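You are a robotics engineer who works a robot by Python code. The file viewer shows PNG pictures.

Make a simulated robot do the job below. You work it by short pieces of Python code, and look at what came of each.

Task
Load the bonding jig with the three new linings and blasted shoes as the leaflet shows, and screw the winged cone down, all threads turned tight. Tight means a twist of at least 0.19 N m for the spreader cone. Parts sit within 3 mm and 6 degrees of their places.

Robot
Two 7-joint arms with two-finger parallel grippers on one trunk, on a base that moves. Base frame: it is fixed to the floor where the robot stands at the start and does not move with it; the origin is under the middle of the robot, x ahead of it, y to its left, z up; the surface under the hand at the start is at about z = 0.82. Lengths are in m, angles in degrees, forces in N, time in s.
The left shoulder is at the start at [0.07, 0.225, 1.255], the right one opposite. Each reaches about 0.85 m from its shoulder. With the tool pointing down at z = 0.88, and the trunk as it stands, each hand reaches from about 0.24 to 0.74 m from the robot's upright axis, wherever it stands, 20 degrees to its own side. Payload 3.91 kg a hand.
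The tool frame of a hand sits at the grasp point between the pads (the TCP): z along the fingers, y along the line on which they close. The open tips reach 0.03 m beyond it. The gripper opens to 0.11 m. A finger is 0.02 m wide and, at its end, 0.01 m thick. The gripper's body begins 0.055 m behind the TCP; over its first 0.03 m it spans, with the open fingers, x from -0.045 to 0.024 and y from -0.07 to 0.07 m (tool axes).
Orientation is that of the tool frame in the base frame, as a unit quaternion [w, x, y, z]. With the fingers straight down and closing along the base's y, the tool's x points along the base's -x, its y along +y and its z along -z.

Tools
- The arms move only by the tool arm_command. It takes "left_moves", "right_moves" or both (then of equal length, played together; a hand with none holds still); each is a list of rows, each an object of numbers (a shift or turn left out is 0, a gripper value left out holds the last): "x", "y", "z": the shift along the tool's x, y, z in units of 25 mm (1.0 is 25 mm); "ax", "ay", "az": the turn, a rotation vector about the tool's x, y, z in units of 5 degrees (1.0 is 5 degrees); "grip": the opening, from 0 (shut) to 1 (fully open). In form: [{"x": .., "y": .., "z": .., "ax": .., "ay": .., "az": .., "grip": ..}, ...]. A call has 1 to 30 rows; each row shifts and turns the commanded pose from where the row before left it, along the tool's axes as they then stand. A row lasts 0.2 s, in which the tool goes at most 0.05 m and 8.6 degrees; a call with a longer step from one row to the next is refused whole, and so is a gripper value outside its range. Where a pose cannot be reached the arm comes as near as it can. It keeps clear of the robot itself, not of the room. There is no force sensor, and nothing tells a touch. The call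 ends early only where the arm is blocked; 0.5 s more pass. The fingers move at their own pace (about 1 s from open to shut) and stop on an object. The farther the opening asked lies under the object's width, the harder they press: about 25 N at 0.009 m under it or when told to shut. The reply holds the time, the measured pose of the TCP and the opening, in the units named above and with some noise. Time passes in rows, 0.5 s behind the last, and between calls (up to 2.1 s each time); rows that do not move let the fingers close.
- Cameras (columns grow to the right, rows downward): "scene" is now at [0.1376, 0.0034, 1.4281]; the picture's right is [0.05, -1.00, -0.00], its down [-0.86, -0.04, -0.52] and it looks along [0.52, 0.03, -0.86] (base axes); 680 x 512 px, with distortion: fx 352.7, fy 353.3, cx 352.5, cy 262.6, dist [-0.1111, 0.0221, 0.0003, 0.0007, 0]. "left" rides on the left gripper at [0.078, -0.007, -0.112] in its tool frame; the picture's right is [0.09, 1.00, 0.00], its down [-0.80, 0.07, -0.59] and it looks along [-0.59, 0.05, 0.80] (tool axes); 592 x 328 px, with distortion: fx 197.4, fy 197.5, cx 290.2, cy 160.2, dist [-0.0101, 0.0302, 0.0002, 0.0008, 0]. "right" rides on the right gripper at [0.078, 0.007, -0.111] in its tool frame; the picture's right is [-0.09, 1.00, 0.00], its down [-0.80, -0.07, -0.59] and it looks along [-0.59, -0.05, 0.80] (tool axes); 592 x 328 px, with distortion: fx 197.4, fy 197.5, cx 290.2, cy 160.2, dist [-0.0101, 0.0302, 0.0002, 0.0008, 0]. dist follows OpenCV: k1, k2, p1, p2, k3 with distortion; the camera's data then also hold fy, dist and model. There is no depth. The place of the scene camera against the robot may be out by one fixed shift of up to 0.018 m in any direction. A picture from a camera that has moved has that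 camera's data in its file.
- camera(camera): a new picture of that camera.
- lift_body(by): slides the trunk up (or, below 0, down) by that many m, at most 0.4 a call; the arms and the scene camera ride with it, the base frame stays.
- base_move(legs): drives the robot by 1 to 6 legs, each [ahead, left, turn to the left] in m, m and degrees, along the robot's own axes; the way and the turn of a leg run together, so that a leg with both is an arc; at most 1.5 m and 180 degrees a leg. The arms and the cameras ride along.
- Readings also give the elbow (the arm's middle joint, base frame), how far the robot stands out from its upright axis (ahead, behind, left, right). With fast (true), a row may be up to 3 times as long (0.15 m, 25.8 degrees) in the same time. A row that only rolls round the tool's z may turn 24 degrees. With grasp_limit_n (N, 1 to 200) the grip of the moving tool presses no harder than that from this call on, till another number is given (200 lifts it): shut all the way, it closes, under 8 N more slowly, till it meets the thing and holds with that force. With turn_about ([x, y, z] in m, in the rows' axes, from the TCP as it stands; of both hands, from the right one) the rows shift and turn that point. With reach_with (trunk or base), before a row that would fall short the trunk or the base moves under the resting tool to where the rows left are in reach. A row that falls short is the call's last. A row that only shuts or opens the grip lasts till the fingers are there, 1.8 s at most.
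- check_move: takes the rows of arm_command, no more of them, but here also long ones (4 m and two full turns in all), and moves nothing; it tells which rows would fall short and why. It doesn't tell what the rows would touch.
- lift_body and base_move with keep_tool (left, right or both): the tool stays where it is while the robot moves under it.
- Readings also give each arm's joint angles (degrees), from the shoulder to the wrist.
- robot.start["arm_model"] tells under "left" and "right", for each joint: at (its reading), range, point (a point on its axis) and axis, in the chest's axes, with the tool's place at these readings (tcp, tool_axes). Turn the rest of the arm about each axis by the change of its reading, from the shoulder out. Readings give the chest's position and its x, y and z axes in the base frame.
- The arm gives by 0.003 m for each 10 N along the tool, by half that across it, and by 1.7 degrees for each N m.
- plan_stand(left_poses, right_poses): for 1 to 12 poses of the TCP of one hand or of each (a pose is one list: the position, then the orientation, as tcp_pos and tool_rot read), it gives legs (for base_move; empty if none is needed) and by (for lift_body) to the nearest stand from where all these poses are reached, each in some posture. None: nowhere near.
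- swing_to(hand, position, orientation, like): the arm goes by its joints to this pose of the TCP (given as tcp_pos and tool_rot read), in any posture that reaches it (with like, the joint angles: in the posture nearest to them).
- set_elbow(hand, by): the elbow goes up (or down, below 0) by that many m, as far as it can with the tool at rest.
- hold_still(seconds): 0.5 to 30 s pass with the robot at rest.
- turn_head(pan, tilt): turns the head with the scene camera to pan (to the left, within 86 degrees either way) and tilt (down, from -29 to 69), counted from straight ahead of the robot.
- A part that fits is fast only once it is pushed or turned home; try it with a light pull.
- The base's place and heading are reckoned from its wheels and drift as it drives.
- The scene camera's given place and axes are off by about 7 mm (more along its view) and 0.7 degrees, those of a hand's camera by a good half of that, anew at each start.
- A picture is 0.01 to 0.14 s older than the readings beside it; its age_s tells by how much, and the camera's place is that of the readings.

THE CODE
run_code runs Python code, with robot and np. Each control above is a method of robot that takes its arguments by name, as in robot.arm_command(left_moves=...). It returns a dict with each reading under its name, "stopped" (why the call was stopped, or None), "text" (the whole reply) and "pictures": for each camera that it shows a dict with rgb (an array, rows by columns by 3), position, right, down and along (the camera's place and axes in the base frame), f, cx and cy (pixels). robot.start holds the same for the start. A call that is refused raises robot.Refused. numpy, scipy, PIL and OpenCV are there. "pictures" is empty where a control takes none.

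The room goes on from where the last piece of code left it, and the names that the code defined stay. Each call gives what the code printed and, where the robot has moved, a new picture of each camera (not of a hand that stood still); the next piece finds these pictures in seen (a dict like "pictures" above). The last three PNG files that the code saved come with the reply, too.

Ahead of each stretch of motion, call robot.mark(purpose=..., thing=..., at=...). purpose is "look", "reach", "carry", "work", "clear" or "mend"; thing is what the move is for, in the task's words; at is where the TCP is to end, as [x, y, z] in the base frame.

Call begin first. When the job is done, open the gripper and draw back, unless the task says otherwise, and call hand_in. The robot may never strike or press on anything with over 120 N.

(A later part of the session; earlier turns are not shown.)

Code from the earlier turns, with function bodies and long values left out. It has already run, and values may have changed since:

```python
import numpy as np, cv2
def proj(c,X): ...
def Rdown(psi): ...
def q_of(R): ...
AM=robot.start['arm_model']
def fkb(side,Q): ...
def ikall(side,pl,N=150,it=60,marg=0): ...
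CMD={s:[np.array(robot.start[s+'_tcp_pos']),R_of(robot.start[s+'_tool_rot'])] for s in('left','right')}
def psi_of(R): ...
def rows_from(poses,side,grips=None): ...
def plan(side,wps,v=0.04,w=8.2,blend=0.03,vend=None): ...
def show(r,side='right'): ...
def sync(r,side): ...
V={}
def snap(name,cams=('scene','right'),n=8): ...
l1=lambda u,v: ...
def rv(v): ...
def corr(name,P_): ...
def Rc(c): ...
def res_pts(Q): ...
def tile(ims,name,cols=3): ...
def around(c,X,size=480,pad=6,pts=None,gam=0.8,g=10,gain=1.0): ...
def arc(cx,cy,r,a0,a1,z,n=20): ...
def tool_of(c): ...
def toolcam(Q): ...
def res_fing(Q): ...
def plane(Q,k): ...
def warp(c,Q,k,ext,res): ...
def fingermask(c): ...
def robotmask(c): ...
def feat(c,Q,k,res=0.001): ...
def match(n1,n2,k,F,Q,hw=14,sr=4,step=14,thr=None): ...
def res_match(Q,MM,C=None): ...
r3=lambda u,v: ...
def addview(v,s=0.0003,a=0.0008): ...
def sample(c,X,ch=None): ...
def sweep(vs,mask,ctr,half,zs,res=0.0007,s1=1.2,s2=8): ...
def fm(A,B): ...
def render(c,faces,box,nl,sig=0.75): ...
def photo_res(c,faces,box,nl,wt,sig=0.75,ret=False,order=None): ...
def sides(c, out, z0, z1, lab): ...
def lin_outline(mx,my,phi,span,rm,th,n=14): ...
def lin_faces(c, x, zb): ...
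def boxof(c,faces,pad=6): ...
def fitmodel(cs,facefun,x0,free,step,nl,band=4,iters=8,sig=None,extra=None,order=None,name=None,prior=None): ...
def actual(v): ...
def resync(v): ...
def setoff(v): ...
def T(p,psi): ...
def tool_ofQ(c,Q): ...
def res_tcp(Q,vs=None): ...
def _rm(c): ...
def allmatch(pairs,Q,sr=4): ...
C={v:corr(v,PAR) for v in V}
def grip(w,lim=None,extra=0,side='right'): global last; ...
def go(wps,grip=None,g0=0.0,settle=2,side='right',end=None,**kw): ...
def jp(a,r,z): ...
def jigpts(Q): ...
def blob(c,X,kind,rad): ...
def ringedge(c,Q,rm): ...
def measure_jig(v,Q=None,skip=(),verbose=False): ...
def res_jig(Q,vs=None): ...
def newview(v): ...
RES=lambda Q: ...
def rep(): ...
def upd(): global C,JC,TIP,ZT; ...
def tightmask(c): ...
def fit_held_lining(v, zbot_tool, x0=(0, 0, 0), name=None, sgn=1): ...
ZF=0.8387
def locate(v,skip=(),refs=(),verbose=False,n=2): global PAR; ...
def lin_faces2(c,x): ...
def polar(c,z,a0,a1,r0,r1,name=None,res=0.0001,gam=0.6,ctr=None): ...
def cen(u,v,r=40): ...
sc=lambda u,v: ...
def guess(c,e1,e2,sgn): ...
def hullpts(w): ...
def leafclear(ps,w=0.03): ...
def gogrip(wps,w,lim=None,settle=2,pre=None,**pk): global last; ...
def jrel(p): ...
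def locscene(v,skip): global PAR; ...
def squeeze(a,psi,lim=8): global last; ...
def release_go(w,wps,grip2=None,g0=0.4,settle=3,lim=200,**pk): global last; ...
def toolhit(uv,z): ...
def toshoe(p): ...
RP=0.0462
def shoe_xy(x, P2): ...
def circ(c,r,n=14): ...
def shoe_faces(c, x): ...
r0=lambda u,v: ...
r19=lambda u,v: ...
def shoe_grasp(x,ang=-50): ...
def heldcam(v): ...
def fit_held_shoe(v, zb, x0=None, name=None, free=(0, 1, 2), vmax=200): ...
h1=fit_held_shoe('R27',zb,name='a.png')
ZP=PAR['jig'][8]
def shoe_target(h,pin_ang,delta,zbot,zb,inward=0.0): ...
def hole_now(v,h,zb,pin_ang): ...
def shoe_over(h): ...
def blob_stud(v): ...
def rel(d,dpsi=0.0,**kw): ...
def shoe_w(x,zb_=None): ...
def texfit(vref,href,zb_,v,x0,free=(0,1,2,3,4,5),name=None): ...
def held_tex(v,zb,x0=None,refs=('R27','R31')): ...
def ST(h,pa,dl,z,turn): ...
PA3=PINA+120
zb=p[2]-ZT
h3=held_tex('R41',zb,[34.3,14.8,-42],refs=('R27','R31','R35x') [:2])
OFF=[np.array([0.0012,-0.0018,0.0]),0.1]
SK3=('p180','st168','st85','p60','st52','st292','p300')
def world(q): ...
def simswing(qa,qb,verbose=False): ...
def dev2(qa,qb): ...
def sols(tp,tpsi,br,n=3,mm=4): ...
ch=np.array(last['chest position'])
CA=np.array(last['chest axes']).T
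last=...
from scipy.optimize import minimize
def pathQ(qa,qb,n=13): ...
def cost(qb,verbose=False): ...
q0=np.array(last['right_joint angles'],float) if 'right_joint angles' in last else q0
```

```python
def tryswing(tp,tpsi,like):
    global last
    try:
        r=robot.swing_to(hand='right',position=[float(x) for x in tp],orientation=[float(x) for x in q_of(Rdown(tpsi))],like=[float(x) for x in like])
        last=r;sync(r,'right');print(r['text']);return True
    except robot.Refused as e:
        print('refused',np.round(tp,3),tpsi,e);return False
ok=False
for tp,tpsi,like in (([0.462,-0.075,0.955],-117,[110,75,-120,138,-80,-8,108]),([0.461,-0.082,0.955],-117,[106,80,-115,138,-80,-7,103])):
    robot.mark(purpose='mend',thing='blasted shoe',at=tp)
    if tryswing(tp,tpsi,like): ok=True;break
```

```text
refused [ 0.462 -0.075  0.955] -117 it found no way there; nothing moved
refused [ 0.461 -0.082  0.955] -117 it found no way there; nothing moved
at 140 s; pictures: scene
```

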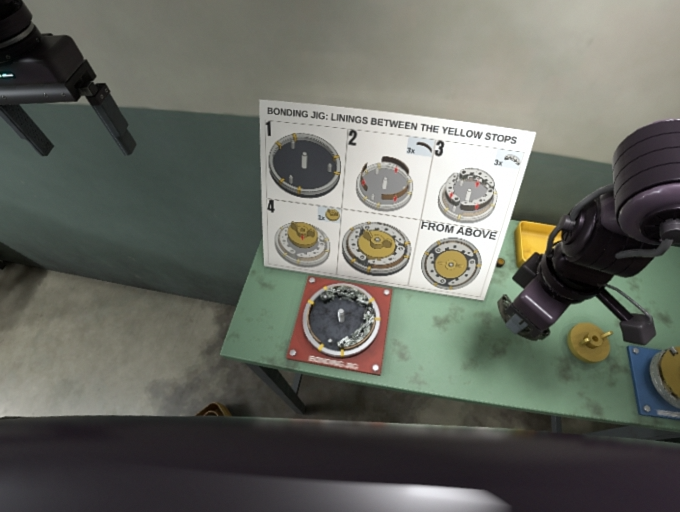

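```python
for tp in ([0.54,-0.14,0.93],[0.54,-0.18,0.93],[0.54,-0.20,0.92],[0.54,-0.22,0.92],[0.56,-0.22,0.92],[0.56,-0.25,0.925],[0.54,-0.25,0.925]):
    Q,E,ps_,mg=ikall('right',CA.T@(np.array(tp)-ch),N=500,it=50)
    print(tp)
    for br in 'AB':
        a=np.where(((Q[:,1]<90) if br=='A' else (Q[:,1]>90))&(Q[:,4]<0)&(E[:,2]>-0.1))[0];a=a[np.argsort(E[a,2])]
        for i in a[np.unique(np.linspace(0,len(a)-1,5).astype(int))] if len(a) else []:
            print('  ',br,np.round(Q[i,:6]),'elbow',np.round(E[i],3),'mg %.0f'%mg[i])
```

```text
[0.54, -0.14, 0.93]
   A [ 57.  81. -66. 116. -84.  -9.] elbow [ 0.125 -0.518 -0.029] mg 0
   A [ 57.  81. -66. 116. -84.  -9.] elbow [ 0.125 -0.518 -0.029] mg 0
   A [ 80.  81. -91. 117. -80.  -6.] elbow [ 0.128 -0.518 -0.011] mg 4
   A [ 112.   80. -128.  118.  -75.   -3.] elbow [ 0.134 -0.517  0.016] mg 9
   A [ 129.   76. -147.  118.  -69.   -1.] elbow [ 0.141 -0.513  0.041] mg 0
   B [-66. 101.  51. 118. -74.  -3.] elbow [ 0.135 -0.516  0.018] mg 0
   B [-44. 108.  23. 119. -65.   1.] elbow [ 0.147 -0.507  0.061] mg 19
   B [-34. 134.  -3. 122. -36.  11.] elbow [ 0.196 -0.442  0.162] mg 13
   B [-36. 147. -10. 122. -20.  13.] elbow [ 0.225 -0.391  0.193] mg 0
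   B [-36. 147. -10. 122. -20.  13.] elbow [ 0.225 -0.391  0.193] mg 0
[0.54, -0.18, 0.93]
   A [ 17.  85. -26. 115. -84.  -8.] elbow [ 0.093 -0.522 -0.029] mg 0
   A [ 17.  85. -27. 115. -84.  -8.] elbow [ 0.093 -0.522 -0.029] mg 0
   A [ 64.  87. -76. 115. -80.  -6.] elbow [ 0.096 -0.523 -0.009] mg 4
   A [ 115.   87. -128.  116.  -77.   -5.] elbow [ 0.099 -0.523  0.003] mg 7
   A [ 132.   86. -147.  116.  -76.   -4.] elbow [ 0.101 -0.523  0.011] mg 0
   B [-66.  93.  53. 116. -77.  -5.] elbow [ 0.099 -0.523  0.003] mg 0
   B [-48.  94.  33. 116. -76.  -4.] elbow [ 0.101 -0.523  0.011] mg 8
   B [-27. 124.  -8. 120. -43.  10.] elbow [ 0.157 -0.474  0.141] mg 23
   B [-33. 147. -18. 121. -16.  15.] elbow [ 0.216 -0.394  0.197] mg 0
   B [-34. 147. -18. 121. -15.  15.] elbow [ 0.217 -0.393  0.198] mg 0
[0.54, -0.2, 0.92]
   A [-10.  87.  -3. 113. -80.  -8.] elbow [ 0.082 -0.524 -0.019] mg 4
   A [ 41.  90. -55. 114. -77.  -6.] elbow [ 0.085 -0.524 -0.005] mg 7
   A [  85.   90. -100.  114.  -77.   -6.] elbow [ 0.085 -0.524 -0.004] mg 7
   A [ 122.   90. -137.  114.  -77.   -6.] elbow [ 0.085 -0.524 -0.004] mg 7
   A [ 132.   90. -147.  114.  -77.   -6.] elbow [ 0.085 -0.524 -0.003] mg 0
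   B [-66.  90.  51. 114. -77.  -6.] elbow [ 0.085 -0.524 -0.004] mg 0
   B [-50.  90.  35. 114. -77.  -6.] elbow [ 0.085 -0.524 -0.003] mg 7
   B [-25. 121. -11. 118. -44.   9.] elbow [ 0.146 -0.484  0.129] mg 26
   B [-35. 146. -21. 120. -13.  14.] elbow [ 0.219 -0.398  0.191] mg 1
   B [-35. 147. -22. 120. -12.  14.] elbow [ 0.223 -0.394  0.192] mg 0
[0.54, -0.22, 0.92]
   A [-29.  82.  20. 111. -84. -10.] elbow [ 0.065 -0.523 -0.039] mg 0
   A [-49.  86.  36. 112. -80.  -7.] elbow [ 0.069 -0.525 -0.017] mg 4
   A [-65.  87.  52. 112. -78.  -6.] elbow [ 0.07  -0.525 -0.01 ] mg 1
   A [-66.  87.  52. 112. -78.  -6.] elbow [ 0.07  -0.525 -0.01 ] mg 0
   A [-66.  87.  52. 112. -78.  -6.] elbow [ 0.07  -0.525 -0.01 ] mg 0
   B [ 135.   94. -147.  112.  -80.   -7.] elbow [ 0.068 -0.524 -0.02 ] mg 0
   B [  90.   92. -104.  113.  -77.   -5.] elbow [ 0.072 -0.525 -0.004] mg 7
   B [ 33.  93. -49. 113. -74.  -4.] elbow [ 0.075 -0.525  0.009] mg 10
   B [-33. 144. -24. 118. -13.  15.] elbow [ 0.21  -0.408  0.189] mg 3
   B [-35. 147. -26. 119.  -9.  15.] elbow [ 0.221 -0.395  0.193] mg 0
[0.56, -0.22, 0.92]
   A [ -5.  83.  -4. 107. -84.  -9.] elbow [ 0.082 -0.522 -0.037] mg 0
   A [ 30.  89. -44. 108. -78.  -5.] elbow [ 0.087 -0.524 -0.009] mg 6
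   A [ 64.  89. -78. 108. -77.  -4.] elbow [ 0.088 -0.524 -0.006] mg 7
   A [  98.   89. -112.  108.  -77.   -4.] elbow [ 0.088 -0.524 -0.004] mg 7
   A [ 132.   89. -147.  108.  -76.   -4.] elbow [ 0.089 -0.524  0.   ] mg 0
   B [-66.  91.  52. 108. -76.  -4.] elbow [ 0.089 -0.524 -0.002] mg 0
   B [-37.  92.  22. 108. -75.  -3.] elbow [ 0.09  -0.524  0.004] mg 9
   B [-28. 127. -14. 113. -35.  14.] elbow [ 0.166 -0.466  0.148] mg 20
   B [-36. 145. -23. 115. -12.  18.] elbow [ 0.221 -0.403  0.185] mg 2
   B [-37. 147. -24. 115.  -9.  18.] elbow [ 0.228 -0.395  0.187] mg 0
[0.56, -0.25, 0.925]
   A [-32.  83.  24. 105. -84.  -8.] elbow [ 0.065 -0.523 -0.034] mg 0
   A [-51.  86.  40. 106. -80.  -5.] elbow [ 0.068 -0.525 -0.017] mg 4
   A [-60.  87.  49. 106. -80.  -5.] elbow [ 0.069 -0.525 -0.012] mg 4
   A [-66.  87.  54. 106. -79.  -4.] elbow [ 0.069 -0.525 -0.01 ] mg 0
   A [-66.  87.  54. 106. -79.  -4.] elbow [ 0.069 -0.525 -0.01 ] mg 0
   B [ 137.   95. -147.  105.  -82.   -6.] elbow [ 0.067 -0.524 -0.022] mg 0
   B [ 78.  93. -91. 106. -77.  -3.] elbow [ 0.071 -0.525 -0.001] mg 7
   B [  4.  98. -23. 107. -69.   2.] elbow [ 0.081 -0.523  0.034] mg 15
   B [-34. 144. -27. 113. -11.  20.] elbow [ 0.211 -0.41   0.187] mg 3
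   B [-36. 147. -29. 113.  -6.  20.] elbow [ 0.223 -0.396  0.19 ] mg 0
[0.54, -0.25, 0.925]
   A [-50.  81.  41. 109. -84.  -9.] elbow [ 0.047 -0.523 -0.034] mg 0
   A [-62.  82.  51. 110. -82.  -7.] elbow [ 0.049 -0.524 -0.022] mg 2
   A [-66.  83.  55. 110. -81.  -6.] elbow [ 0.05  -0.524 -0.019] mg 0
   A [-66.  83.  55. 110. -81.  -6.] elbow [ 0.05  -0.524 -0.019] mg 0
   A [143.  29. 147. 117.  -0.  18.] elbow [ 0.231 -0.38   0.197] mg 0
   B [ 130.   99. -139.  109.  -84.   -8.] elbow [ 0.047 -0.523 -0.034] mg 0
   B [ 81.  96. -95. 111. -77.  -4.] elbow [ 0.054 -0.525  0.001] mg 7
   B [ 19. 100. -40. 112. -68.   1.] elbow [ 0.067 -0.522  0.043] mg 16
   B [-32. 144. -30. 117. -11.  17.] elbow [ 0.202 -0.41   0.193] mg 3
   B [-34. 147. -31. 117.  -6.  17.] elbow [ 0.216 -0.396  0.195] mg 0
at 140 s; pictures: none, as the robot has not moved
```

```python
def nearest(tp,tpsi,like,mm=3):
    Q,E,ps_,mg=ikall('right',CA.T@(np.array(tp)-ch),N=400,it=45)
    a=np.where(mg>mm)[0];i=a[np.argmin(np.linalg.norm(Q[a,:6]-np.array(like[:6]),axis=1))]
    q=Q[i].copy();q[6]=ps_[i]+Q[i,6]+19.6-tpsi;return q
cands=[]
for tp,like in (([0.55,-0.15,0.94],[110,82,-123,114,-77,-4]),([0.55,-0.24,0.935],[90,95,-103,110,-79,-4]),([0.55,-0.16,0.945],[-44,105,25,116,-66,0])):
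    q=nearest(tp,-117,like);print(tp,np.round(q),np.round(dev2(q0,q),3));print(simswing(q0,q,True));cands.append((tp,-117,q))
```

```text
[0.55, -0.15, 0.94] [ 107.   81. -119.  116.  -78.   -3.   80.] [0.127 8.733 0.934]
[ 0.454 -0.027  0.967] [ 0.01  0.   -1.  ] low 0.923 leaf 0.103 elbow [ 0.44 -0.28  1.37]
[ 0.496 -0.086  0.982] [ 0.08 -0.06 -0.99] low 0.939 leaf 0.128 elbow [ 0.4  -0.31  1.38]
[ 0.517 -0.137  0.993] [ 0.12 -0.09 -0.99] low 0.950 leaf 0.156 elbow [ 0.36 -0.34  1.38]
[ 0.524 -0.174  0.995] [ 0.13 -0.08 -0.99] low 0.951 leaf 0.171 elbow [ 0.33 -0.36  1.37]
[ 0.524 -0.193  0.987] [ 0.11 -0.04 -0.99] low 0.942 leaf 0.180 elbow [ 0.31 -0.38  1.34]
[ 0.521 -0.196  0.972] [ 0.09  0.02 -1.  ] low 0.927 leaf 0.181 elbow [ 0.3  -0.39  1.31]
[ 0.52  -0.186  0.957] [ 0.06  0.07 -1.  ] low 0.910 leaf 0.173 elbow [ 0.3  -0.39  1.29]
[ 0.521 -0.169  0.944] [ 0.03  0.11 -0.99] low 0.897 leaf 0.161 elbow [ 0.31 -0.39  1.26]
[ 0.526 -0.152  0.936] [-0.    0.11 -0.99] low 0.890 leaf 0.147 elbow [ 0.33 -0.38  1.25]
[ 0.536 -0.144  0.934] [-0.01  0.07 -1.  ] low 0.889 leaf 0.139 elbow [ 0.35 -0.37  1.25]
[ 0.55 -0.15  0.94] [-0. -0. -1.] low 0.897 leaf 0.137 elbow [ 0.37 -0.36  1.27]
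(np.float64(0.1031421619122488), np.float64(0.8883028039028116), np.float64(0.0692592677286187))
[0.55, -0.24, 0.935] [  91.   94. -103.  110.  -80.   -4.   62.] [ 0.134 12.532  0.935]
[ 0.454 -0.027  0.967] [ 0.01  0.   -1.  ] low 0.923 leaf 0.103 elbow [ 0.44 -0.28  1.37]
[ 0.499 -0.083  0.983] [ 0.09 -0.07 -0.99] low 0.939 leaf 0.123 elbow [ 0.4  -0.3   1.38]
[ 0.528 -0.137  0.998] [ 0.14 -0.12 -0.98] low 0.956 leaf 0.154 elbow [ 0.37 -0.33  1.39]
[ 0.542 -0.184  1.008] [ 0.16 -0.15 -0.98] low 0.966 leaf 0.175 elbow [ 0.34 -0.35  1.38]
[ 0.545 -0.221  1.009] [ 0.15 -0.14 -0.98] low 0.967 leaf 0.197 elbow [ 0.31 -0.37  1.37]
[ 0.543 -0.246  1.001] [ 0.14 -0.12 -0.98] low 0.958 leaf 0.214 elbow [ 0.29 -0.38  1.35]
[ 0.539 -0.258  0.986] [ 0.11 -0.08 -0.99] low 0.943 leaf 0.223 elbow [ 0.28 -0.39  1.32]
[ 0.537 -0.259  0.97 ] [ 0.08 -0.04 -1.  ] low 0.926 leaf 0.224 elbow [ 0.28 -0.4   1.3 ]
[ 0.538 -0.254  0.954] [ 0.05 -0.01 -1.  ] low 0.910 leaf 0.220 elbow [ 0.29 -0.4   1.28]
[ 0.543 -0.246  0.942] [ 0.02  0.01 -1.  ] low 0.898 leaf 0.213 elbow [ 0.3  -0.4   1.26]
[ 0.55  -0.24   0.935] [-0. -0. -1.] low 0.892 leaf 0.209 elbow [ 0.32 -0.39  1.25]
(np.float64(0.1031421619122488), np.float64(0.8918501278027171), np.float64(0.07067091606092891))
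[0.55, -0.16, 0.945] [-41. 103.  25. 117. -71.   2.  80.] [0.021 1.938 0.945]
[ 0.454 -0.027  0.967] [ 0.01  0.   -1.  ] low 0.923 leaf 0.103 elbow [ 0.44 -0.28  1.37]
[ 0.47  -0.036  0.967] [ 0.02  0.   -1.  ] low 0.923 leaf 0.096 elbow [ 0.43 -0.29  1.36]
[ 0.484 -0.047  0.967] [ 0.03  0.   -1.  ] low 0.923 leaf 0.093 elbow [ 0.42 -0.3   1.36]
[ 0.498 -0.059  0.966] [ 0.03 -0.   -1.  ] low 0.923 leaf 0.094 elbow [ 0.42 -0.31  1.35]
[ 0.51  -0.072  0.965] [ 0.03 -0.   -1.  ] low 0.922 leaf 0.099 elbow [ 0.41 -0.32  1.35]
[ 0.52  -0.086  0.963] [ 0.03 -0.   -1.  ] low 0.920 leaf 0.107 elbow [ 0.4  -0.33  1.34]
[ 0.529 -0.101  0.961] [ 0.03 -0.01 -1.  ] low 0.918 leaf 0.114 elbow [ 0.4  -0.33  1.33]
[ 0.537 -0.115  0.958] [ 0.03 -0.01 -1.  ] low 0.915 leaf 0.120 elbow [ 0.39 -0.34  1.33]
[ 0.543 -0.13   0.955] [ 0.02 -0.01 -1.  ] low 0.911 leaf 0.127 elbow [ 0.38 -0.35  1.32]
[ 0.547 -0.145  0.95 ] [ 0.01 -0.   -1.  ] low 0.907 leaf 0.137 elbow [ 0.38 -0.36  1.31]
[ 0.55  -0.16   0.945] [-0. -0. -1.] low 0.902 leaf 0.148 elbow [ 0.37 -0.36  1.3 ]
(np.float64(0.09296090124969844), np.float64(0.9018560124124577), np.float64(0.020805002518312132))
at 140 s; pictures: none, as the robot has not moved
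```

```python
for k in (0,2):
    tp,tpsi,q=cands[k]
    robot.mark(purpose='mend',thing='blasted shoe',at=tp)
    if tryswing(tp,tpsi,q): print('done',k);break
```

```text
t: 146.6
left_tcp_pos: [0.3779, 0.5649, 1.1598]
left_tool_rot: [0.001, -0.17, 0.985, 0.001]
left_width: 0.1101
left_joint angles: [155.2, 51.4, -146.4, 103.0, -83.8, 33.9, 124.4]
left_elbow: [0.0795, 0.5617, 1.4269]
right_tcp_pos: [0.5507, -0.1498, 0.9396]
right_tool_rot: [-0.001, -0.521, 0.854, 0.001]
right_width: 0.0177
right_joint angles: [101.4, 82.5, -112.3, 116.7, -79.4, -3.6, 80.4]
right_elbow: [0.3694, -0.3689, 1.2574]
trunk travel left (down, up): [-0.75, 0.19]
robot x, y, heading: [0.0772, 0.0792, 19.7]
stands out: [0.5, 0.265, 0.533, 0.589]
chest position: [0.0775, 0.0798, 1.2545]
chest axes: [[0.9422, 0.335, -0.0033], [-0.335, 0.9422, 0.0004], [0.0032, 0.0007, 1.0]]
head pan, tilt: [2.8, 58.7]
done 0
at 147 s; pictures: scene, right
```

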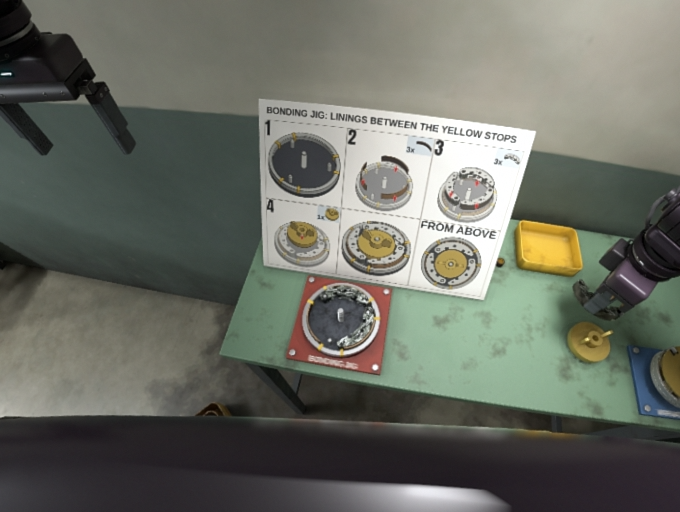

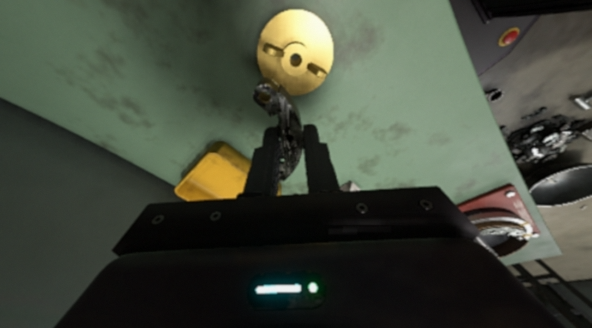

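```python
print(SK3, OFF, h3, zb, PA3)
snap('43')
```

```text
('p180', 'st168', 'st85', 'p60', 'st52', 'st292', 'p300') [array([ 0.0012, -0.0018,  0.    ]), 0.1] [ 34.61403782  15.1578018  -41.23744469  18.         -42.47854174   7.6       ] 0.04247854174166055 180.04554672998086
at 147 s; pictures: none, as the robot has not moved
```

```python
tg,psi=shoe_target(h3,PA3,2.2,ZP+0.007,zb);psi-=360;print(tg,psi)
wps=[(np.array([0.50,-0.02,0.94]),-120),(np.array([0.40,0.17,0.94]),-135),T([tg[0],tg[1],0.935],psi),T([tg[0],tg[1],0.910],psi)]
ps=plan('right',wps);print(len(ps),leafclear(ps,0.018))
print(robot.check_move(right_moves=rows_from(ps,'right'))['text'])
```

```text
[0.37169649 0.2660755  0.90470725] -140.9170085831476
13 0.055667476694095025
every row is in reach
at 147 s; pictures: scene
```

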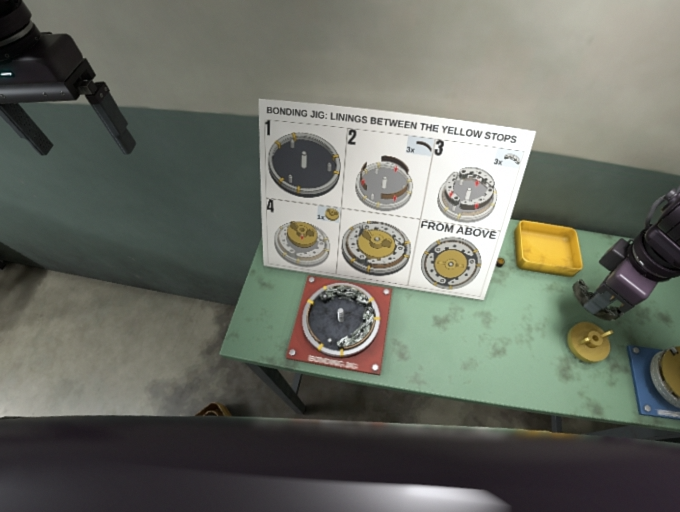

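```python
C['R43']=V['R43']
try: print(held_tex('R43',zb,h3))
except Exception as e: print('tex',e)
robot.mark(purpose='carry',thing='blasted shoe',at=[float(x) for x in wps[-1][0]])
r=go(wps,settle=4);print(r['text'])
snap('44')
locate('R44',skip=SK3,refs=('R21','R24','S2','R2','R6'))
h3n=held_tex('R44',zb,h3);print(h3n)
hole_now('R44',h3n,zb,PA3)
print('actual-cmd',actual('R44')[0]-CMD['right'][0])
```

```text
tex [ 34.59  15.21 -41.06 -24.48   0.     0.  ] ncc 0.68
tex [ 34.64  15.03 -41.5  -24.48   0.     0.  ] ncc 0.76
[ 34.61177701  15.120329   -41.27952782  18.         -42.47854174   7.6       ]
t 150.7 stopped None p [367.1 268.3 909.3] psi -140.4 zaxis [0.0019 0.0007] w 17.7 err [-3.4  0.4 -0.7] q [94.1, -3.1, -108.9, 99.4, -70.5, 0.7, 172.1] chest [0.0794, 0.0836, 1.2552]
t: 150.7
left_tcp_pos: [0.3785, 0.5644, 1.1589]
left_tool_rot: [0.001, -0.17, 0.985, 0.0]
left_width: 0.1101
left_joint angles: [155.3, 51.5, -146.3, 103.3, -83.9, 33.9, 124.7]
left_elbow: [0.0795, 0.5617, 1.4269]
right_tcp_pos: [0.3671, 0.2683, 0.9093]
right_tool_rot: [0.001, -0.339, 0.941, 0.0]
right_width: 0.0177
right_joint angles: [94.1, -3.1, -108.9, 99.4, -70.5, 0.7, 172.1]
right_elbow: [0.4841, 0.0236, 1.2687]
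right joints allow a turn about the tool's z of: [0.0, -190.0]
trunk travel left (down, up): [-0.75, 0.19]
robot x, y, heading: [0.0772, 0.0792, 19.7]
stands out: [0.5, 0.265, 0.536, 0.281]
chest position: [0.0794, 0.0836, 1.2552]
chest axes: [[0.9422, 0.335, -0.0039], [-0.335, 0.9422, -0.002], [0.003, 0.0032, 1.0]]
head pan, tilt: [2.8, 58.7]
R44 shift [ 1.   0.3 -1.   0.4 -0.1  0.2] sd [0.15 0.14 0.25 0.96 0.99 0.62] pts ['st203', 'bnl', 'bfr'] edge 37 [('S2', 'leaf', 17), ('R2', 'leaf', 18)]
actual [367.3 268.2 910. ] psi -140.56 tilt [ 0.22 -0.01] vs cmd [-3.2  0.4  0. ] dpsi 0.46
tex [ 34.57  15.24 -41.02 -24.48   0.     0.  ] ncc 0.83
tex [ 34.61  15.12 -41.36 -24.48   0.     0.  ] ncc 0.86
[ 34.58836999  15.18040866 -41.19242111  18.         -42.47854174   7.6       ]
hole bottom vs pin top: dx -4.03 dy 2.04 dz 12.27 | radial 4.03 tang -2.04 | swing-in 1.8
actual-cmd [-0.003241    0.00035194  0.00003609]
at 151 s; pictures: scene, right
```

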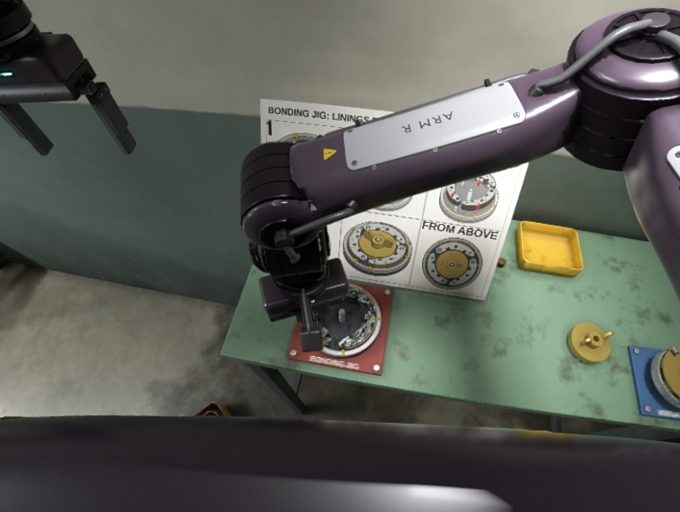

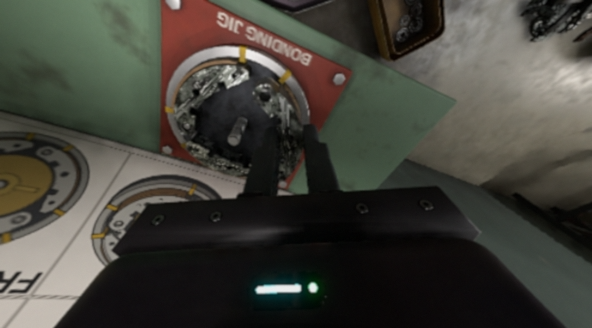

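```python
ch=np.array(last['chest position']);CA=np.array(last['chest axes']).T
q1=np.array(last['right_joint angles']);p,R,Ps=world(q1);print(p,psi_of(R),Ps[3])
Q,E,ps_,mg=ikall('right',CA.T@(np.array([0.3705,0.2679,0.90])-ch),N=500,it=50)
a=np.where((Q[:,1]<90)&(Q[:,4]<0))[0];a=a[np.argsort(E[a,2])]
for i in a[np.unique(np.linspace(0,len(a)-1,14).astype(int))]:
    print(np.round(Q[i,:6]),'elbow z %.3f'%(E[i,2]+ch[2]),'q7 %.1f'%(ps_[i]+Q[i,6]+19.6+141),'mg %.0f'%mg[i])
```

```text
[0.36484987 0.26737099 0.91012781] -140.5371113728908 [0.48483799 0.02694255 1.27067646]
[   6.   -7.  -47.  105.   -1. -114.] elbow z 0.963 q7 28.8 mg 1
[   4.   -9.  -45.  104.   -8. -114.] elbow z 0.964 q7 32.7 mg 1
[   3.  -11.  -42.  104.  -15. -114.] elbow z 0.965 q7 37.0 mg 1
[   1.  -13.  -39.  104.  -23. -115.] elbow z 0.967 q7 41.6 mg 0
[ 79.   0. -97.  94. -84. -11.] elbow z 1.199 q7 164.9 mg 0
[ 81.   0. -98.  95. -83. -10.] elbow z 1.205 q7 165.4 mg 1
[  82.   -0. -100.   95.  -81.   -8.] elbow z 1.214 q7 166.0 mg 3
[  85.   -1. -102.   96.  -78.   -6.] elbow z 1.225 q7 167.0 mg 6
[  92.   -3. -110.   98.  -70.    0.] elbow z 1.263 q7 170.5 mg 14
[  99.   -5. -115.   99.  -63.    5.] elbow z 1.293 q7 173.9 mg 18
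[ 105.   -8. -121.  100.  -55.    9.] elbow z 1.323 q7 178.0 mg 15
[ 116.  -16. -130.  102.  -39.   16.] elbow z 1.371 q7 186.6 mg 7
[ 125.  -23. -137.  104.  -24.   20.] elbow z 1.400 q7 194.7 mg 0
[ 125.  -23. -137.  104.  -24.   20.] elbow z 1.400 q7 194.7 mg 0
at 151 s; pictures: none, as the robot has not moved
```

```python
h3=h3n
robot.mark(purpose='carry',thing='blasted shoe',at=[0.3705,0.2679,0.902])
r=robot.set_elbow(hand='right',by=-0.035);last=r;print(r['text'])
snap('45')
locate('R45',skip=SK3,refs=('R21','R24','S2','R2','R6'))
hole_now('R45',h3,zb,PA3)
```

```text
t: 151.5
left_tcp_pos: [0.3786, 0.5641, 1.1586]
left_tool_rot: [0.001, -0.17, 0.985, 0.0]
left_width: 0.1101
left_joint angles: [155.1, 51.7, -146.3, 103.5, -83.6, 33.6, 124.9]
left_elbow: [0.0815, 0.5619, 1.4274]
right_tcp_pos: [0.3671, 0.2679, 0.9089]
right_tool_rot: [0.001, -0.337, 0.941, -0.001]
right_width: 0.0177
right_joint angles: [85.5, -1.1, -101.6, 97.3, -79.2, -6.2, 168.4]
right_elbow: [0.492, 0.0155, 1.2279]
trunk travel left (down, up): [-0.75, 0.19]
robot x, y, heading: [0.0772, 0.0792, 19.7]
stands out: [0.5, 0.265, 0.537, 0.279]
chest position: [0.0793, 0.0834, 1.2567]
chest axes: [[0.9422, 0.335, -0.004], [-0.335, 0.9422, -0.0018], [0.0032, 0.003, 1.0]]
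head pan, tilt: [2.8, 58.7]
R45 shift [ 0.9  0.3 -1.1  0.4 -0.4  0.3] sd [0.15 0.14 0.25 0.94 0.95 0.61] pts ['st203', 'bnl', 'bfr'] edge 37 [('R2', 'table', 4), ('S2', 'leaf', 17), ('R2', 'leaf', 18)]
actual [367.3 267.9 909.5] psi -140.57 tilt [ 0.18 -0.09] vs cmd [-3.2  0.  -0.5] dpsi 0.45
hole bottom vs pin top: dx -4.06 dy 1.65 dz 11.83 | radial 4.06 tang -1.65 | swing-in 1.8
at 151 s; pictures: scene
```

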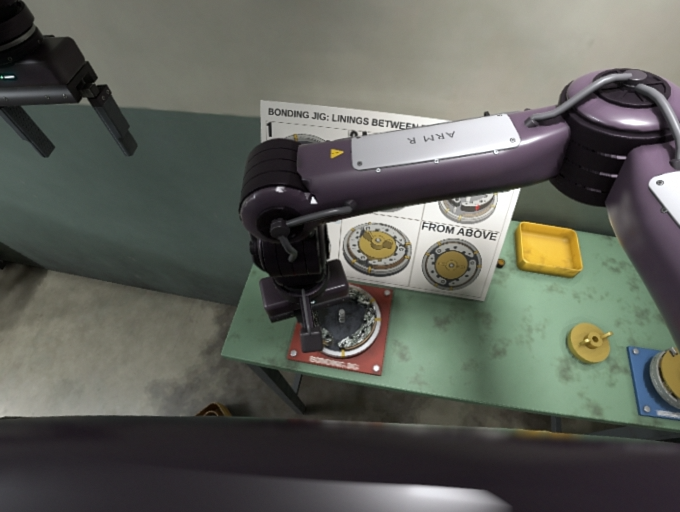

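```python
p,R=actual('R45')
OFF[0]=np.array([0.0005,-0.001,-0.0003]);OFF[1]=0.1
CMD['right']=[p-OFF[0],Rdown(psi_of(R)-OFF[1])]
w1=ST(h3,PA3,2.2,ZP+0.006,-360);w2=ST(h3,PA3,2.2,ZP+0.002,-360)
robot.mark(purpose='carry',thing='blasted shoe',at=[float(x) for x in w2[0]])
go([w1,w2],v=0.003,settle=3,blend=0.002)
snap('46')
locate('R46',skip=SK3,refs=('R21','R24','S2','R2','R6'))
d=hole_now('R46',h3,zb,PA3)
ims=[around(C[v],np.array([jp(a,0.06,0.86) for a in (60,120,180,210)]+[jp(0,0,0.87)]),600,pts=[np.array([jp(PA3,RP,ZP)])]) for v in ('R46',)]
tile(ims,'a.png',1)
```

```text
t 153.1 stopped None p [371.9 265.2 900.5] psi -141.0 zaxis [ 0.0013 -0.0038] w 17.7 err [ 0.7 -1.9  0.5] q [87.1, -0.9, -104.9, 97.3, -75.7, -5.0, 168.6] chest [0.0796, 0.0832, 1.2589]
R46 shift [-0.4  0.1  0.7 -0.5  0.3  0.5] sd [0.13 0.12 0.22 0.94 0.98 0.59] pts ['st203', 'stud', 'bfl', 'bnl', 'bfr'] edge 37 [('S2', 'leaf', 16), ('R2', 'leaf', 17)]
actual [372.2 265.1 901. ] psi -141.11 tilt [ 0.26 -0.16] vs cmd [ 1. -2.  1.] dpsi -0.05
hole bottom vs pin top: dx 0.61 dy -1.06 dz 3.33 | radial -0.60 tang 1.06 | swing-in 2.4
at 153 s; pictures: scene, right, a.png
```

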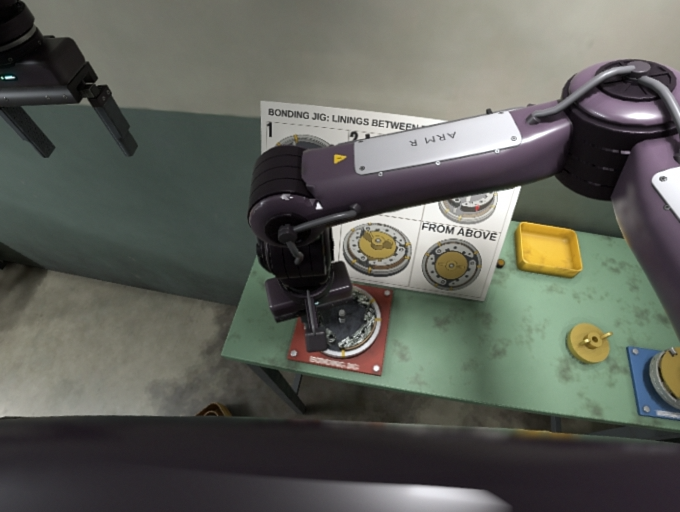

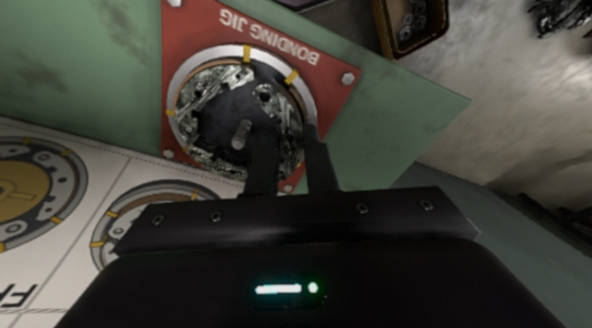

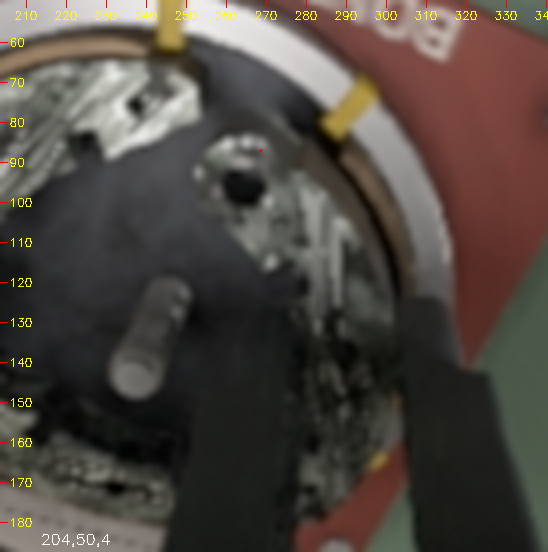

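```python
setoff('R46')
w1=ST(h3,PA3,2.2,ZP+0.0015,-360);w2=ST(h3,PA3,2.2,ZP-0.004,-360)
robot.mark(purpose='carry',thing='blasted shoe',at=[float(x) for x in w2[0]])
go([w1,w2],v=0.0018,settle=3,blend=0.001)
snap('47')
locate('R47',skip=SK3,refs=('R21','R24','S2','R2','R6'))
d=hole_now('R47',h3,zb,PA3)
print(held_tex('R47',zb,h3))
ims=[around(C[v],np.array([jp(a,0.06,0.86) for a in (60,120,180,210)]+[jp(0,0,0.87)]),600,pts=[np.array([jp(PA3,RP,ZP)])]) for v in ('R47',)]
tile(ims,'a.png',1)
```

```text
actual [372.2 265.1 901. ] psi -141.11 tilt [ 0.26 -0.16] vs cmd [ 1. -2.  1.] dpsi -0.05
t 155.0 stopped None p [372.9 266.2 894.4] psi -141.0 zaxis [ 0.0013 -0.0038] w 17.7 err [ 2.2 -1.8  1.7] q [86.4, -1.3, -105.5, 96.4, -75.1, -5.5, 168.1] chest [0.0796, 0.0832, 1.2589]
R47 shift [-0.2 -0.2  0.2  0.   0.4 -1.2] sd [0.13 0.11 0.23 0.94 0.98 0.63] pts ['st203', 'stud', 'bnl', 'bfr'] edge 37 [('R2', 'table', 3), ('S2', 'leaf', 10), ('R2', 'leaf', 11)]
actual [372.1 266.2 894.4] psi -141.06 tilt [ 0.2 -0.2] vs cmd [ 1.4 -1.9  1.7] dpsi -0.16
hole bottom vs pin top: dx 0.51 dy -0.01 dz -3.26 | radial -0.51 tang 0.01 | swing-in 2.3
tex [ 34.57  15.29 -40.94 -24.48   0.     0.  ] ncc 0.81
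tex [ 34.57  15.17 -41.29 -24.48   0.     0.  ] ncc 0.87
[ 34.56955525  15.22967631 -41.11599737  18.         -42.47854174   7.6       ]
at 155 s; pictures: scene, right, a.png
```

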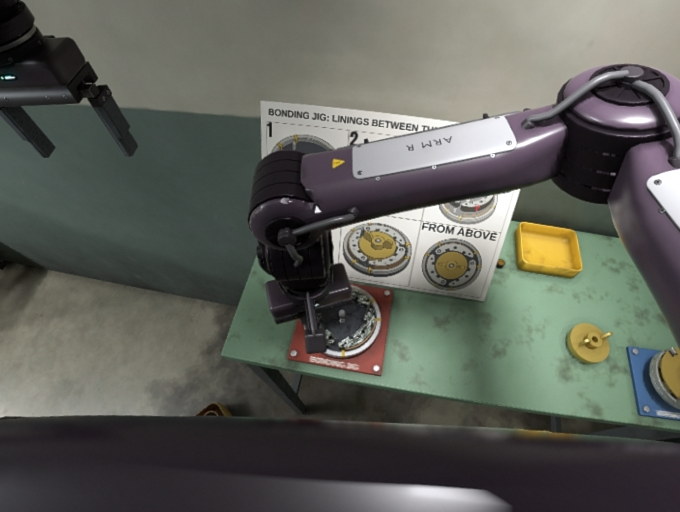

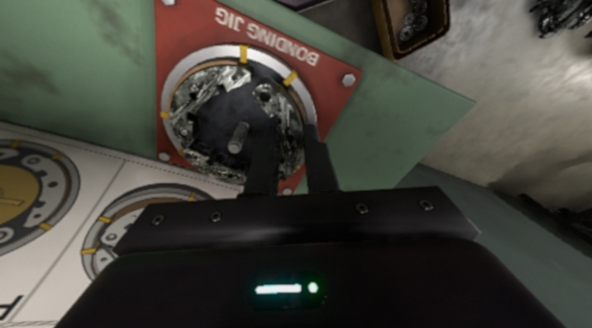

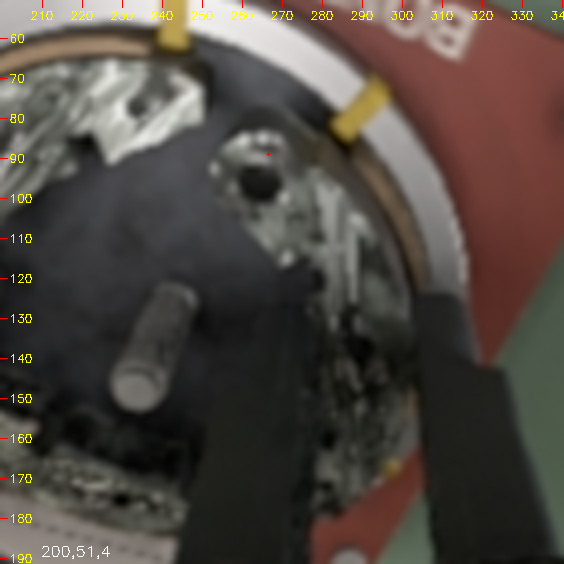

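```python
setoff('R47');OFF[0][2]=0.0011;OFF[0][0]-=0.0002
z=0.888-zb
ws=[ST(h3,PA3,2.2,z+0.001,-360),ST(h3,PA3,1.1,z+0.0003,-360),ST(h3,PA3,0,z,-360)]
robot.mark(purpose='carry',thing='blasted shoe',at=[float(x) for x in ws[-1][0]])
go(ws,v=0.0025,w=1.5,settle=3,blend=0.001)
snap('48')
locate('R48',skip=SK3,refs=('R21','R24','S2','R2','R6'))
d=hole_now('R48',h3,zb,PA3)
print(held_tex('R48',zb,h3))
ims=[around(C[v],np.array([jp(a,0.06,0.86) for a in (60,120,180,210)]+[jp(0,0,0.87)]),600,pts=[np.array([jp(PA3,RP,ZP)])]) for v in ('R48',)]
tile(ims,'a.png',1)
```

```text
actual [372.1 266.2 894.4] psi -141.06 tilt [ 0.2 -0.2] vs cmd [ 1.4 -1.9  1.7] dpsi -0.16
t 156.7 stopped None p [370.  266.5 886.7] psi -138.7 zaxis [-0.0023 -0.0052] w 17.7 err [ 0.8 -2.1 -0.2] q [85.9, -1.7, -106.3, 95.8, -74.5, -5.8, 165.7] chest [0.0796, 0.0832, 1.2589]
code16:34: RuntimeWarning: overflow encountered in cast
  uv=proj(c,X).astype(np.float32);uv[~good]=-50;u=uv[:,0].reshape(A.shape);v=uv[:,1].reshape(A.shape)
R48 shift [-0.6  0.5 -1.1 -0.4  0.4 -0.1] sd [0.15 0.13 0.3  1.03 1.07 1.  ] pts ['st203', 'stud', 'bnl', 'bfr'] edge 36 []
actual [370.3 266.4 888.5] psi -138.75 tilt [-0.   -0.23] vs cmd [ 1.1 -2.2  1.6] dpsi -0.14
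hole bottom vs pin top: dx -0.08 dy -0.52 dz -9.05 | radial 0.08 tang 0.52 | swing-in -0.0
tex [ 34.56  15.28 -40.94 -24.48   0.     0.  ] ncc 0.80
tex [ 34.56  15.18 -41.28 -24.48   0.     0.  ] ncc 0.86
[ 34.55969055  15.2307052  -41.1105608   18.         -42.47854174   7.6       ]
at 157 s; pictures: scene, right, a.png
```

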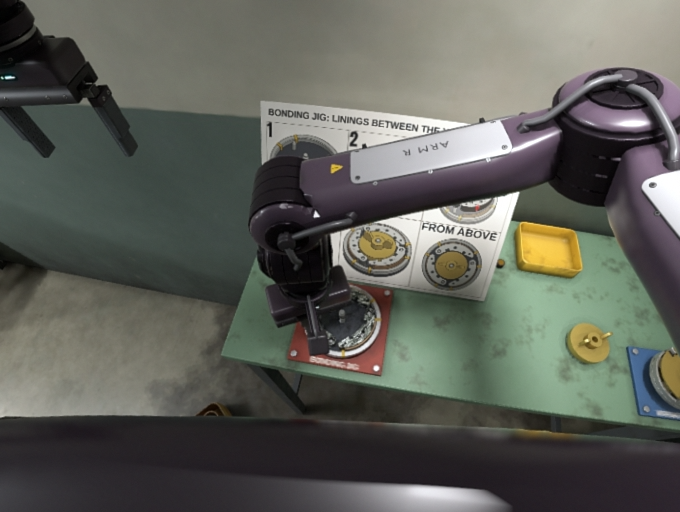

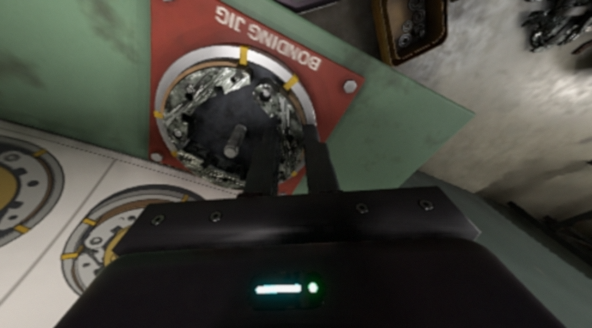

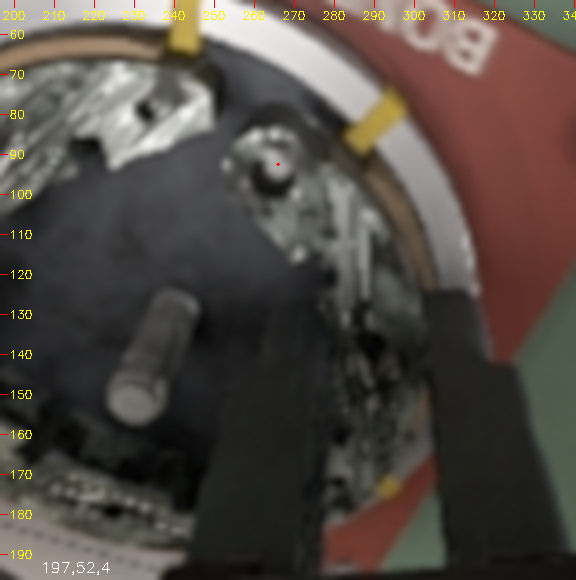

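```python
robot.mark(purpose='clear',thing='blasted shoe',at=[float(x) for x in CMD['right'][0]])
grip(0.026)
snap('49')
locate('R49',skip=SK3,refs=('R21','R24','S2','R2','R6'))
pin=jp(PA3,RP,0)
x0=[pin[0]*1e3,pin[1]*1e3,PA3,(ZF+0.018)*1e3,0,0]
for ref in ('R27','R31'):
    x=texfit(ref,h1,None,'R49',x0,free=(0,1,2))
    x=texfit(ref,h1,None,'R49',x0,free=(2,3))
print(x0)
ims=[around(C[v],np.array([jp(a,0.06,0.86) for a in (60,120,180,210)]+[jp(0,0,0.87)]),600,pts=[np.array([jp(PA3,RP,ZP)])]) for v in ('R49',)]
tile(ims,'a.png',1)
```

```text
t 157.5 stopped None p [370.1 266.5 887.1] psi -138.7 zaxis [-0.0016 -0.007 ] w 25.5 err [ 0.9 -2.1  0.2] q [85.9, -1.7, -106.2, 95.7, -74.5, -5.7, 165.6] chest [0.0795, 0.0831, 1.259]
R49 shift [-0.4  0.3 -1.6 -0.1  0.2 -0.2] sd [0.13 0.12 0.25 1.06 1.03 1.02] pts ['st203', 'bnl', 'bfr'] edge 40 []
actual [370.5 266.1 888.4] psi -138.77 tilt [-0.03 -0.28] vs cmd [ 1.3 -2.4  1.5] dpsi -0.16
tex [354.39 231.78 178.99 856.7    0.     0.  ] ncc 0.75
tex [354.38 232.49 178.23 855.78   0.     0.  ] ncc 0.72
tex [354.26 231.87 178.55 856.7    0.     0.  ] ncc 0.80
tex [354.38 232.49 177.96 855.66   0.     0.  ] ncc 0.79
[np.float64(354.3840763264031), np.float64(232.48724869162365), np.float64(180.04554672998086), 856.7, 0, 0]
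at 158 s; pictures: scene, right, a.png
```

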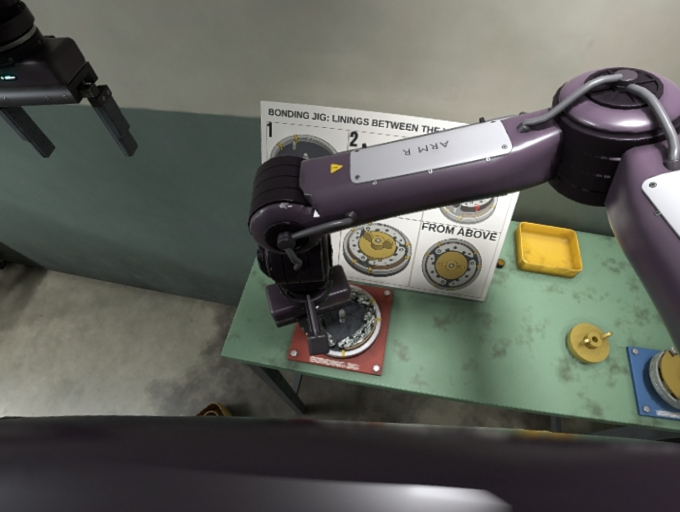

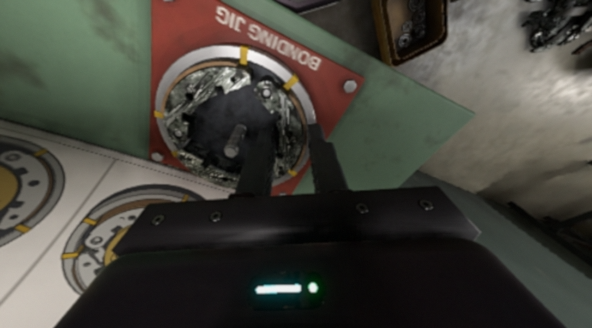

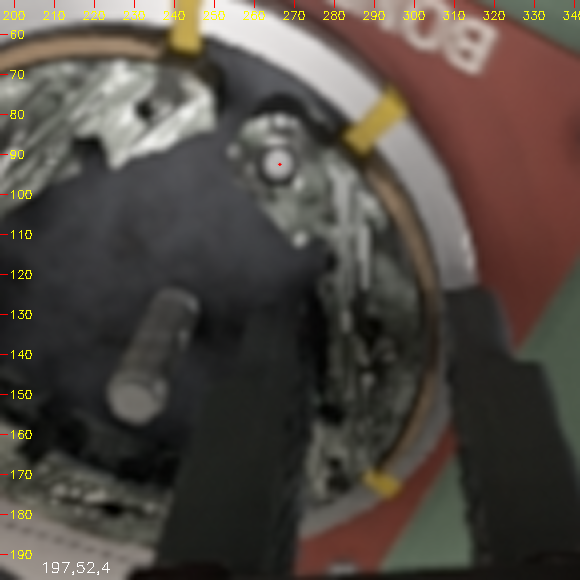

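```python
print([v for v in V], [v for v in C])
try: locate('R43',skip=None,refs=('R10','R11','R0','R1','S0','R21','R24'))
except Exception as e: print('loc',e)
Xc=np.array([[0.52+0.042*np.cos(a),-0.19+0.042*np.sin(a),z] for a in np.linspace(0,6.28,12) for z in (0.82,0.87)])
ims=[]
for v in V:
    if v not in C: continue
    c=C[v]
    if v=='H' : continue
    p=(Xc-c['position'])@Rc(c)
    if (p[:,2]<=0.02).any(): continue
    uv=proj(c,Xc);H,W=c['rgb'].shape[:2]
    if uv.min()>-10 and uv[:,0].max()<W+10 and uv[:,1].max()<H+10 and c['cam']=='right':
        im=around(c,Xc,380,pad=2,g=20,gam=1.0);cv2.putText(im,v,(im.shape[1]-60,im.shape[0]-10),0,0.7,(0,255,255),2);ims.append(im);print(v,np.round(c['position'],3),np.round(np.ptp(uv,axis=0)))
tile(ims[:16],'a.png',4)
```

```text
['S0', 'L0', 'R0', 'S1', 'L1', 'R1', 'S2', 'R2', 'L2', 'S3', 'R3', 'S4', 'R4', 'S5', 'R5', 'S6', 'R6', 'S7', 'R7', 'S8', 'R8', 'S9', 'R9', 'S10', 'R10', 'S11', 'R11', 'S12', 'R12', 'S13', 'R13', 'S14', 'R14', 'S15', 'R15', 'S16', 'R16', 'S17', 'R17', 'S18', 'R18', 'S19', 'R19', 'S20', 'R20', 'S21', 'R21', 'S22', 'R22', 'S23', 'R23', 'S24', 'R24', 'S25', 'R25', 'S26', 'R26', 'S27', 'R27', 'S28', 'R28', 'S29', 'R29', 'S30', 'R30', 'S31', 'R31', 'S32', 'R32', 'S33', 'R33', 'S34', 'R34', 'S35', 'R35', 'S36', 'R36', 'S37', 'R37', 'S38', 'R38', 'S39', 'R39', 'S40', 'R40', 'S41', 'R41', 'S42', 'R42', 'S43', 'R43', 'S44', 'R44', 'S45', 'R45', 'S46', 'R46', 'S47', 'R47', 'S48', 'R48', 'S49', 'R49'] ['S0', 'L0', 'R0', 'L1', 'R1', 'S2', 'R2', 'L2', 'S3', 'R3', 'S4', 'R4', 'R5', 'S6', 'R6', 'R7', 'R8', 'R9', 'R10', 'R11', 'S12', 'R12', 'S13', 'R13', 'S14', 'R14', 'S15', 'R15', 'S16', 'R16', 'R17', 'R18', 'R19', 'R20', 'S21', 'R21', 'S22', 'R22', 'S23', 'R23', 'S24', 'R24', 'R25', 'R26', 'R27', 'R28', 'R29',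 'R30', 'R31', 'S32', 'R32', 'R33', 'R34', 'R35', 'R36', 'R37', 'R38', 'R39', 'R40', 'R41', 'R42', 'R44', 'R45', 'R46', 'R47', 'R48', 'R49']
R43 shift [-1.2  0.6  0.4  0.1  1.  -0.4] sd [0.42 0.37 0.48 1.02 1.02 1.01] pts None edge 0 [('R0', 'table', 3), ('R1', 'table', 3)]
actual [ 549.9 -149.9  939.8] psi -117.21 tilt [-0.11  0.06] vs cmd [ 180.7 -418.5   52.9] dpsi 21.40
R0 [ 0.384 -0.214  1.238] [44. 49.]
R1 [ 0.324 -0.212  1.14 ] [69. 63.]
R10 [ 0.62  -0.254  1.009] [126. 110.]
R11 [ 0.623 -0.252  0.97 ] [177. 133.]
R19 [ 0.65  -0.357  1.009] [98. 82.]
R20 [ 0.652 -0.359  0.967] [121.  94.]
R26 [0.408 0.025 1.005] [67. 68.]
R27 [0.411 0.025 0.972] [76. 76.]
R28 [0.44  0.316 1.013] [41. 42.]
R29 [0.441 0.315 1.007] [41. 43.]
R30 [0.441 0.316 1.002] [42. 43.]
R31 [0.436 0.316 0.996] [41. 43.]
R32 [0.436 0.316 0.993] [41. 43.]
R40 [ 0.589 -0.372  1.022] [71. 73.]
R41 [ 0.589 -0.372  0.971] [86. 85.]
at 158 s; pictures: a.png
```

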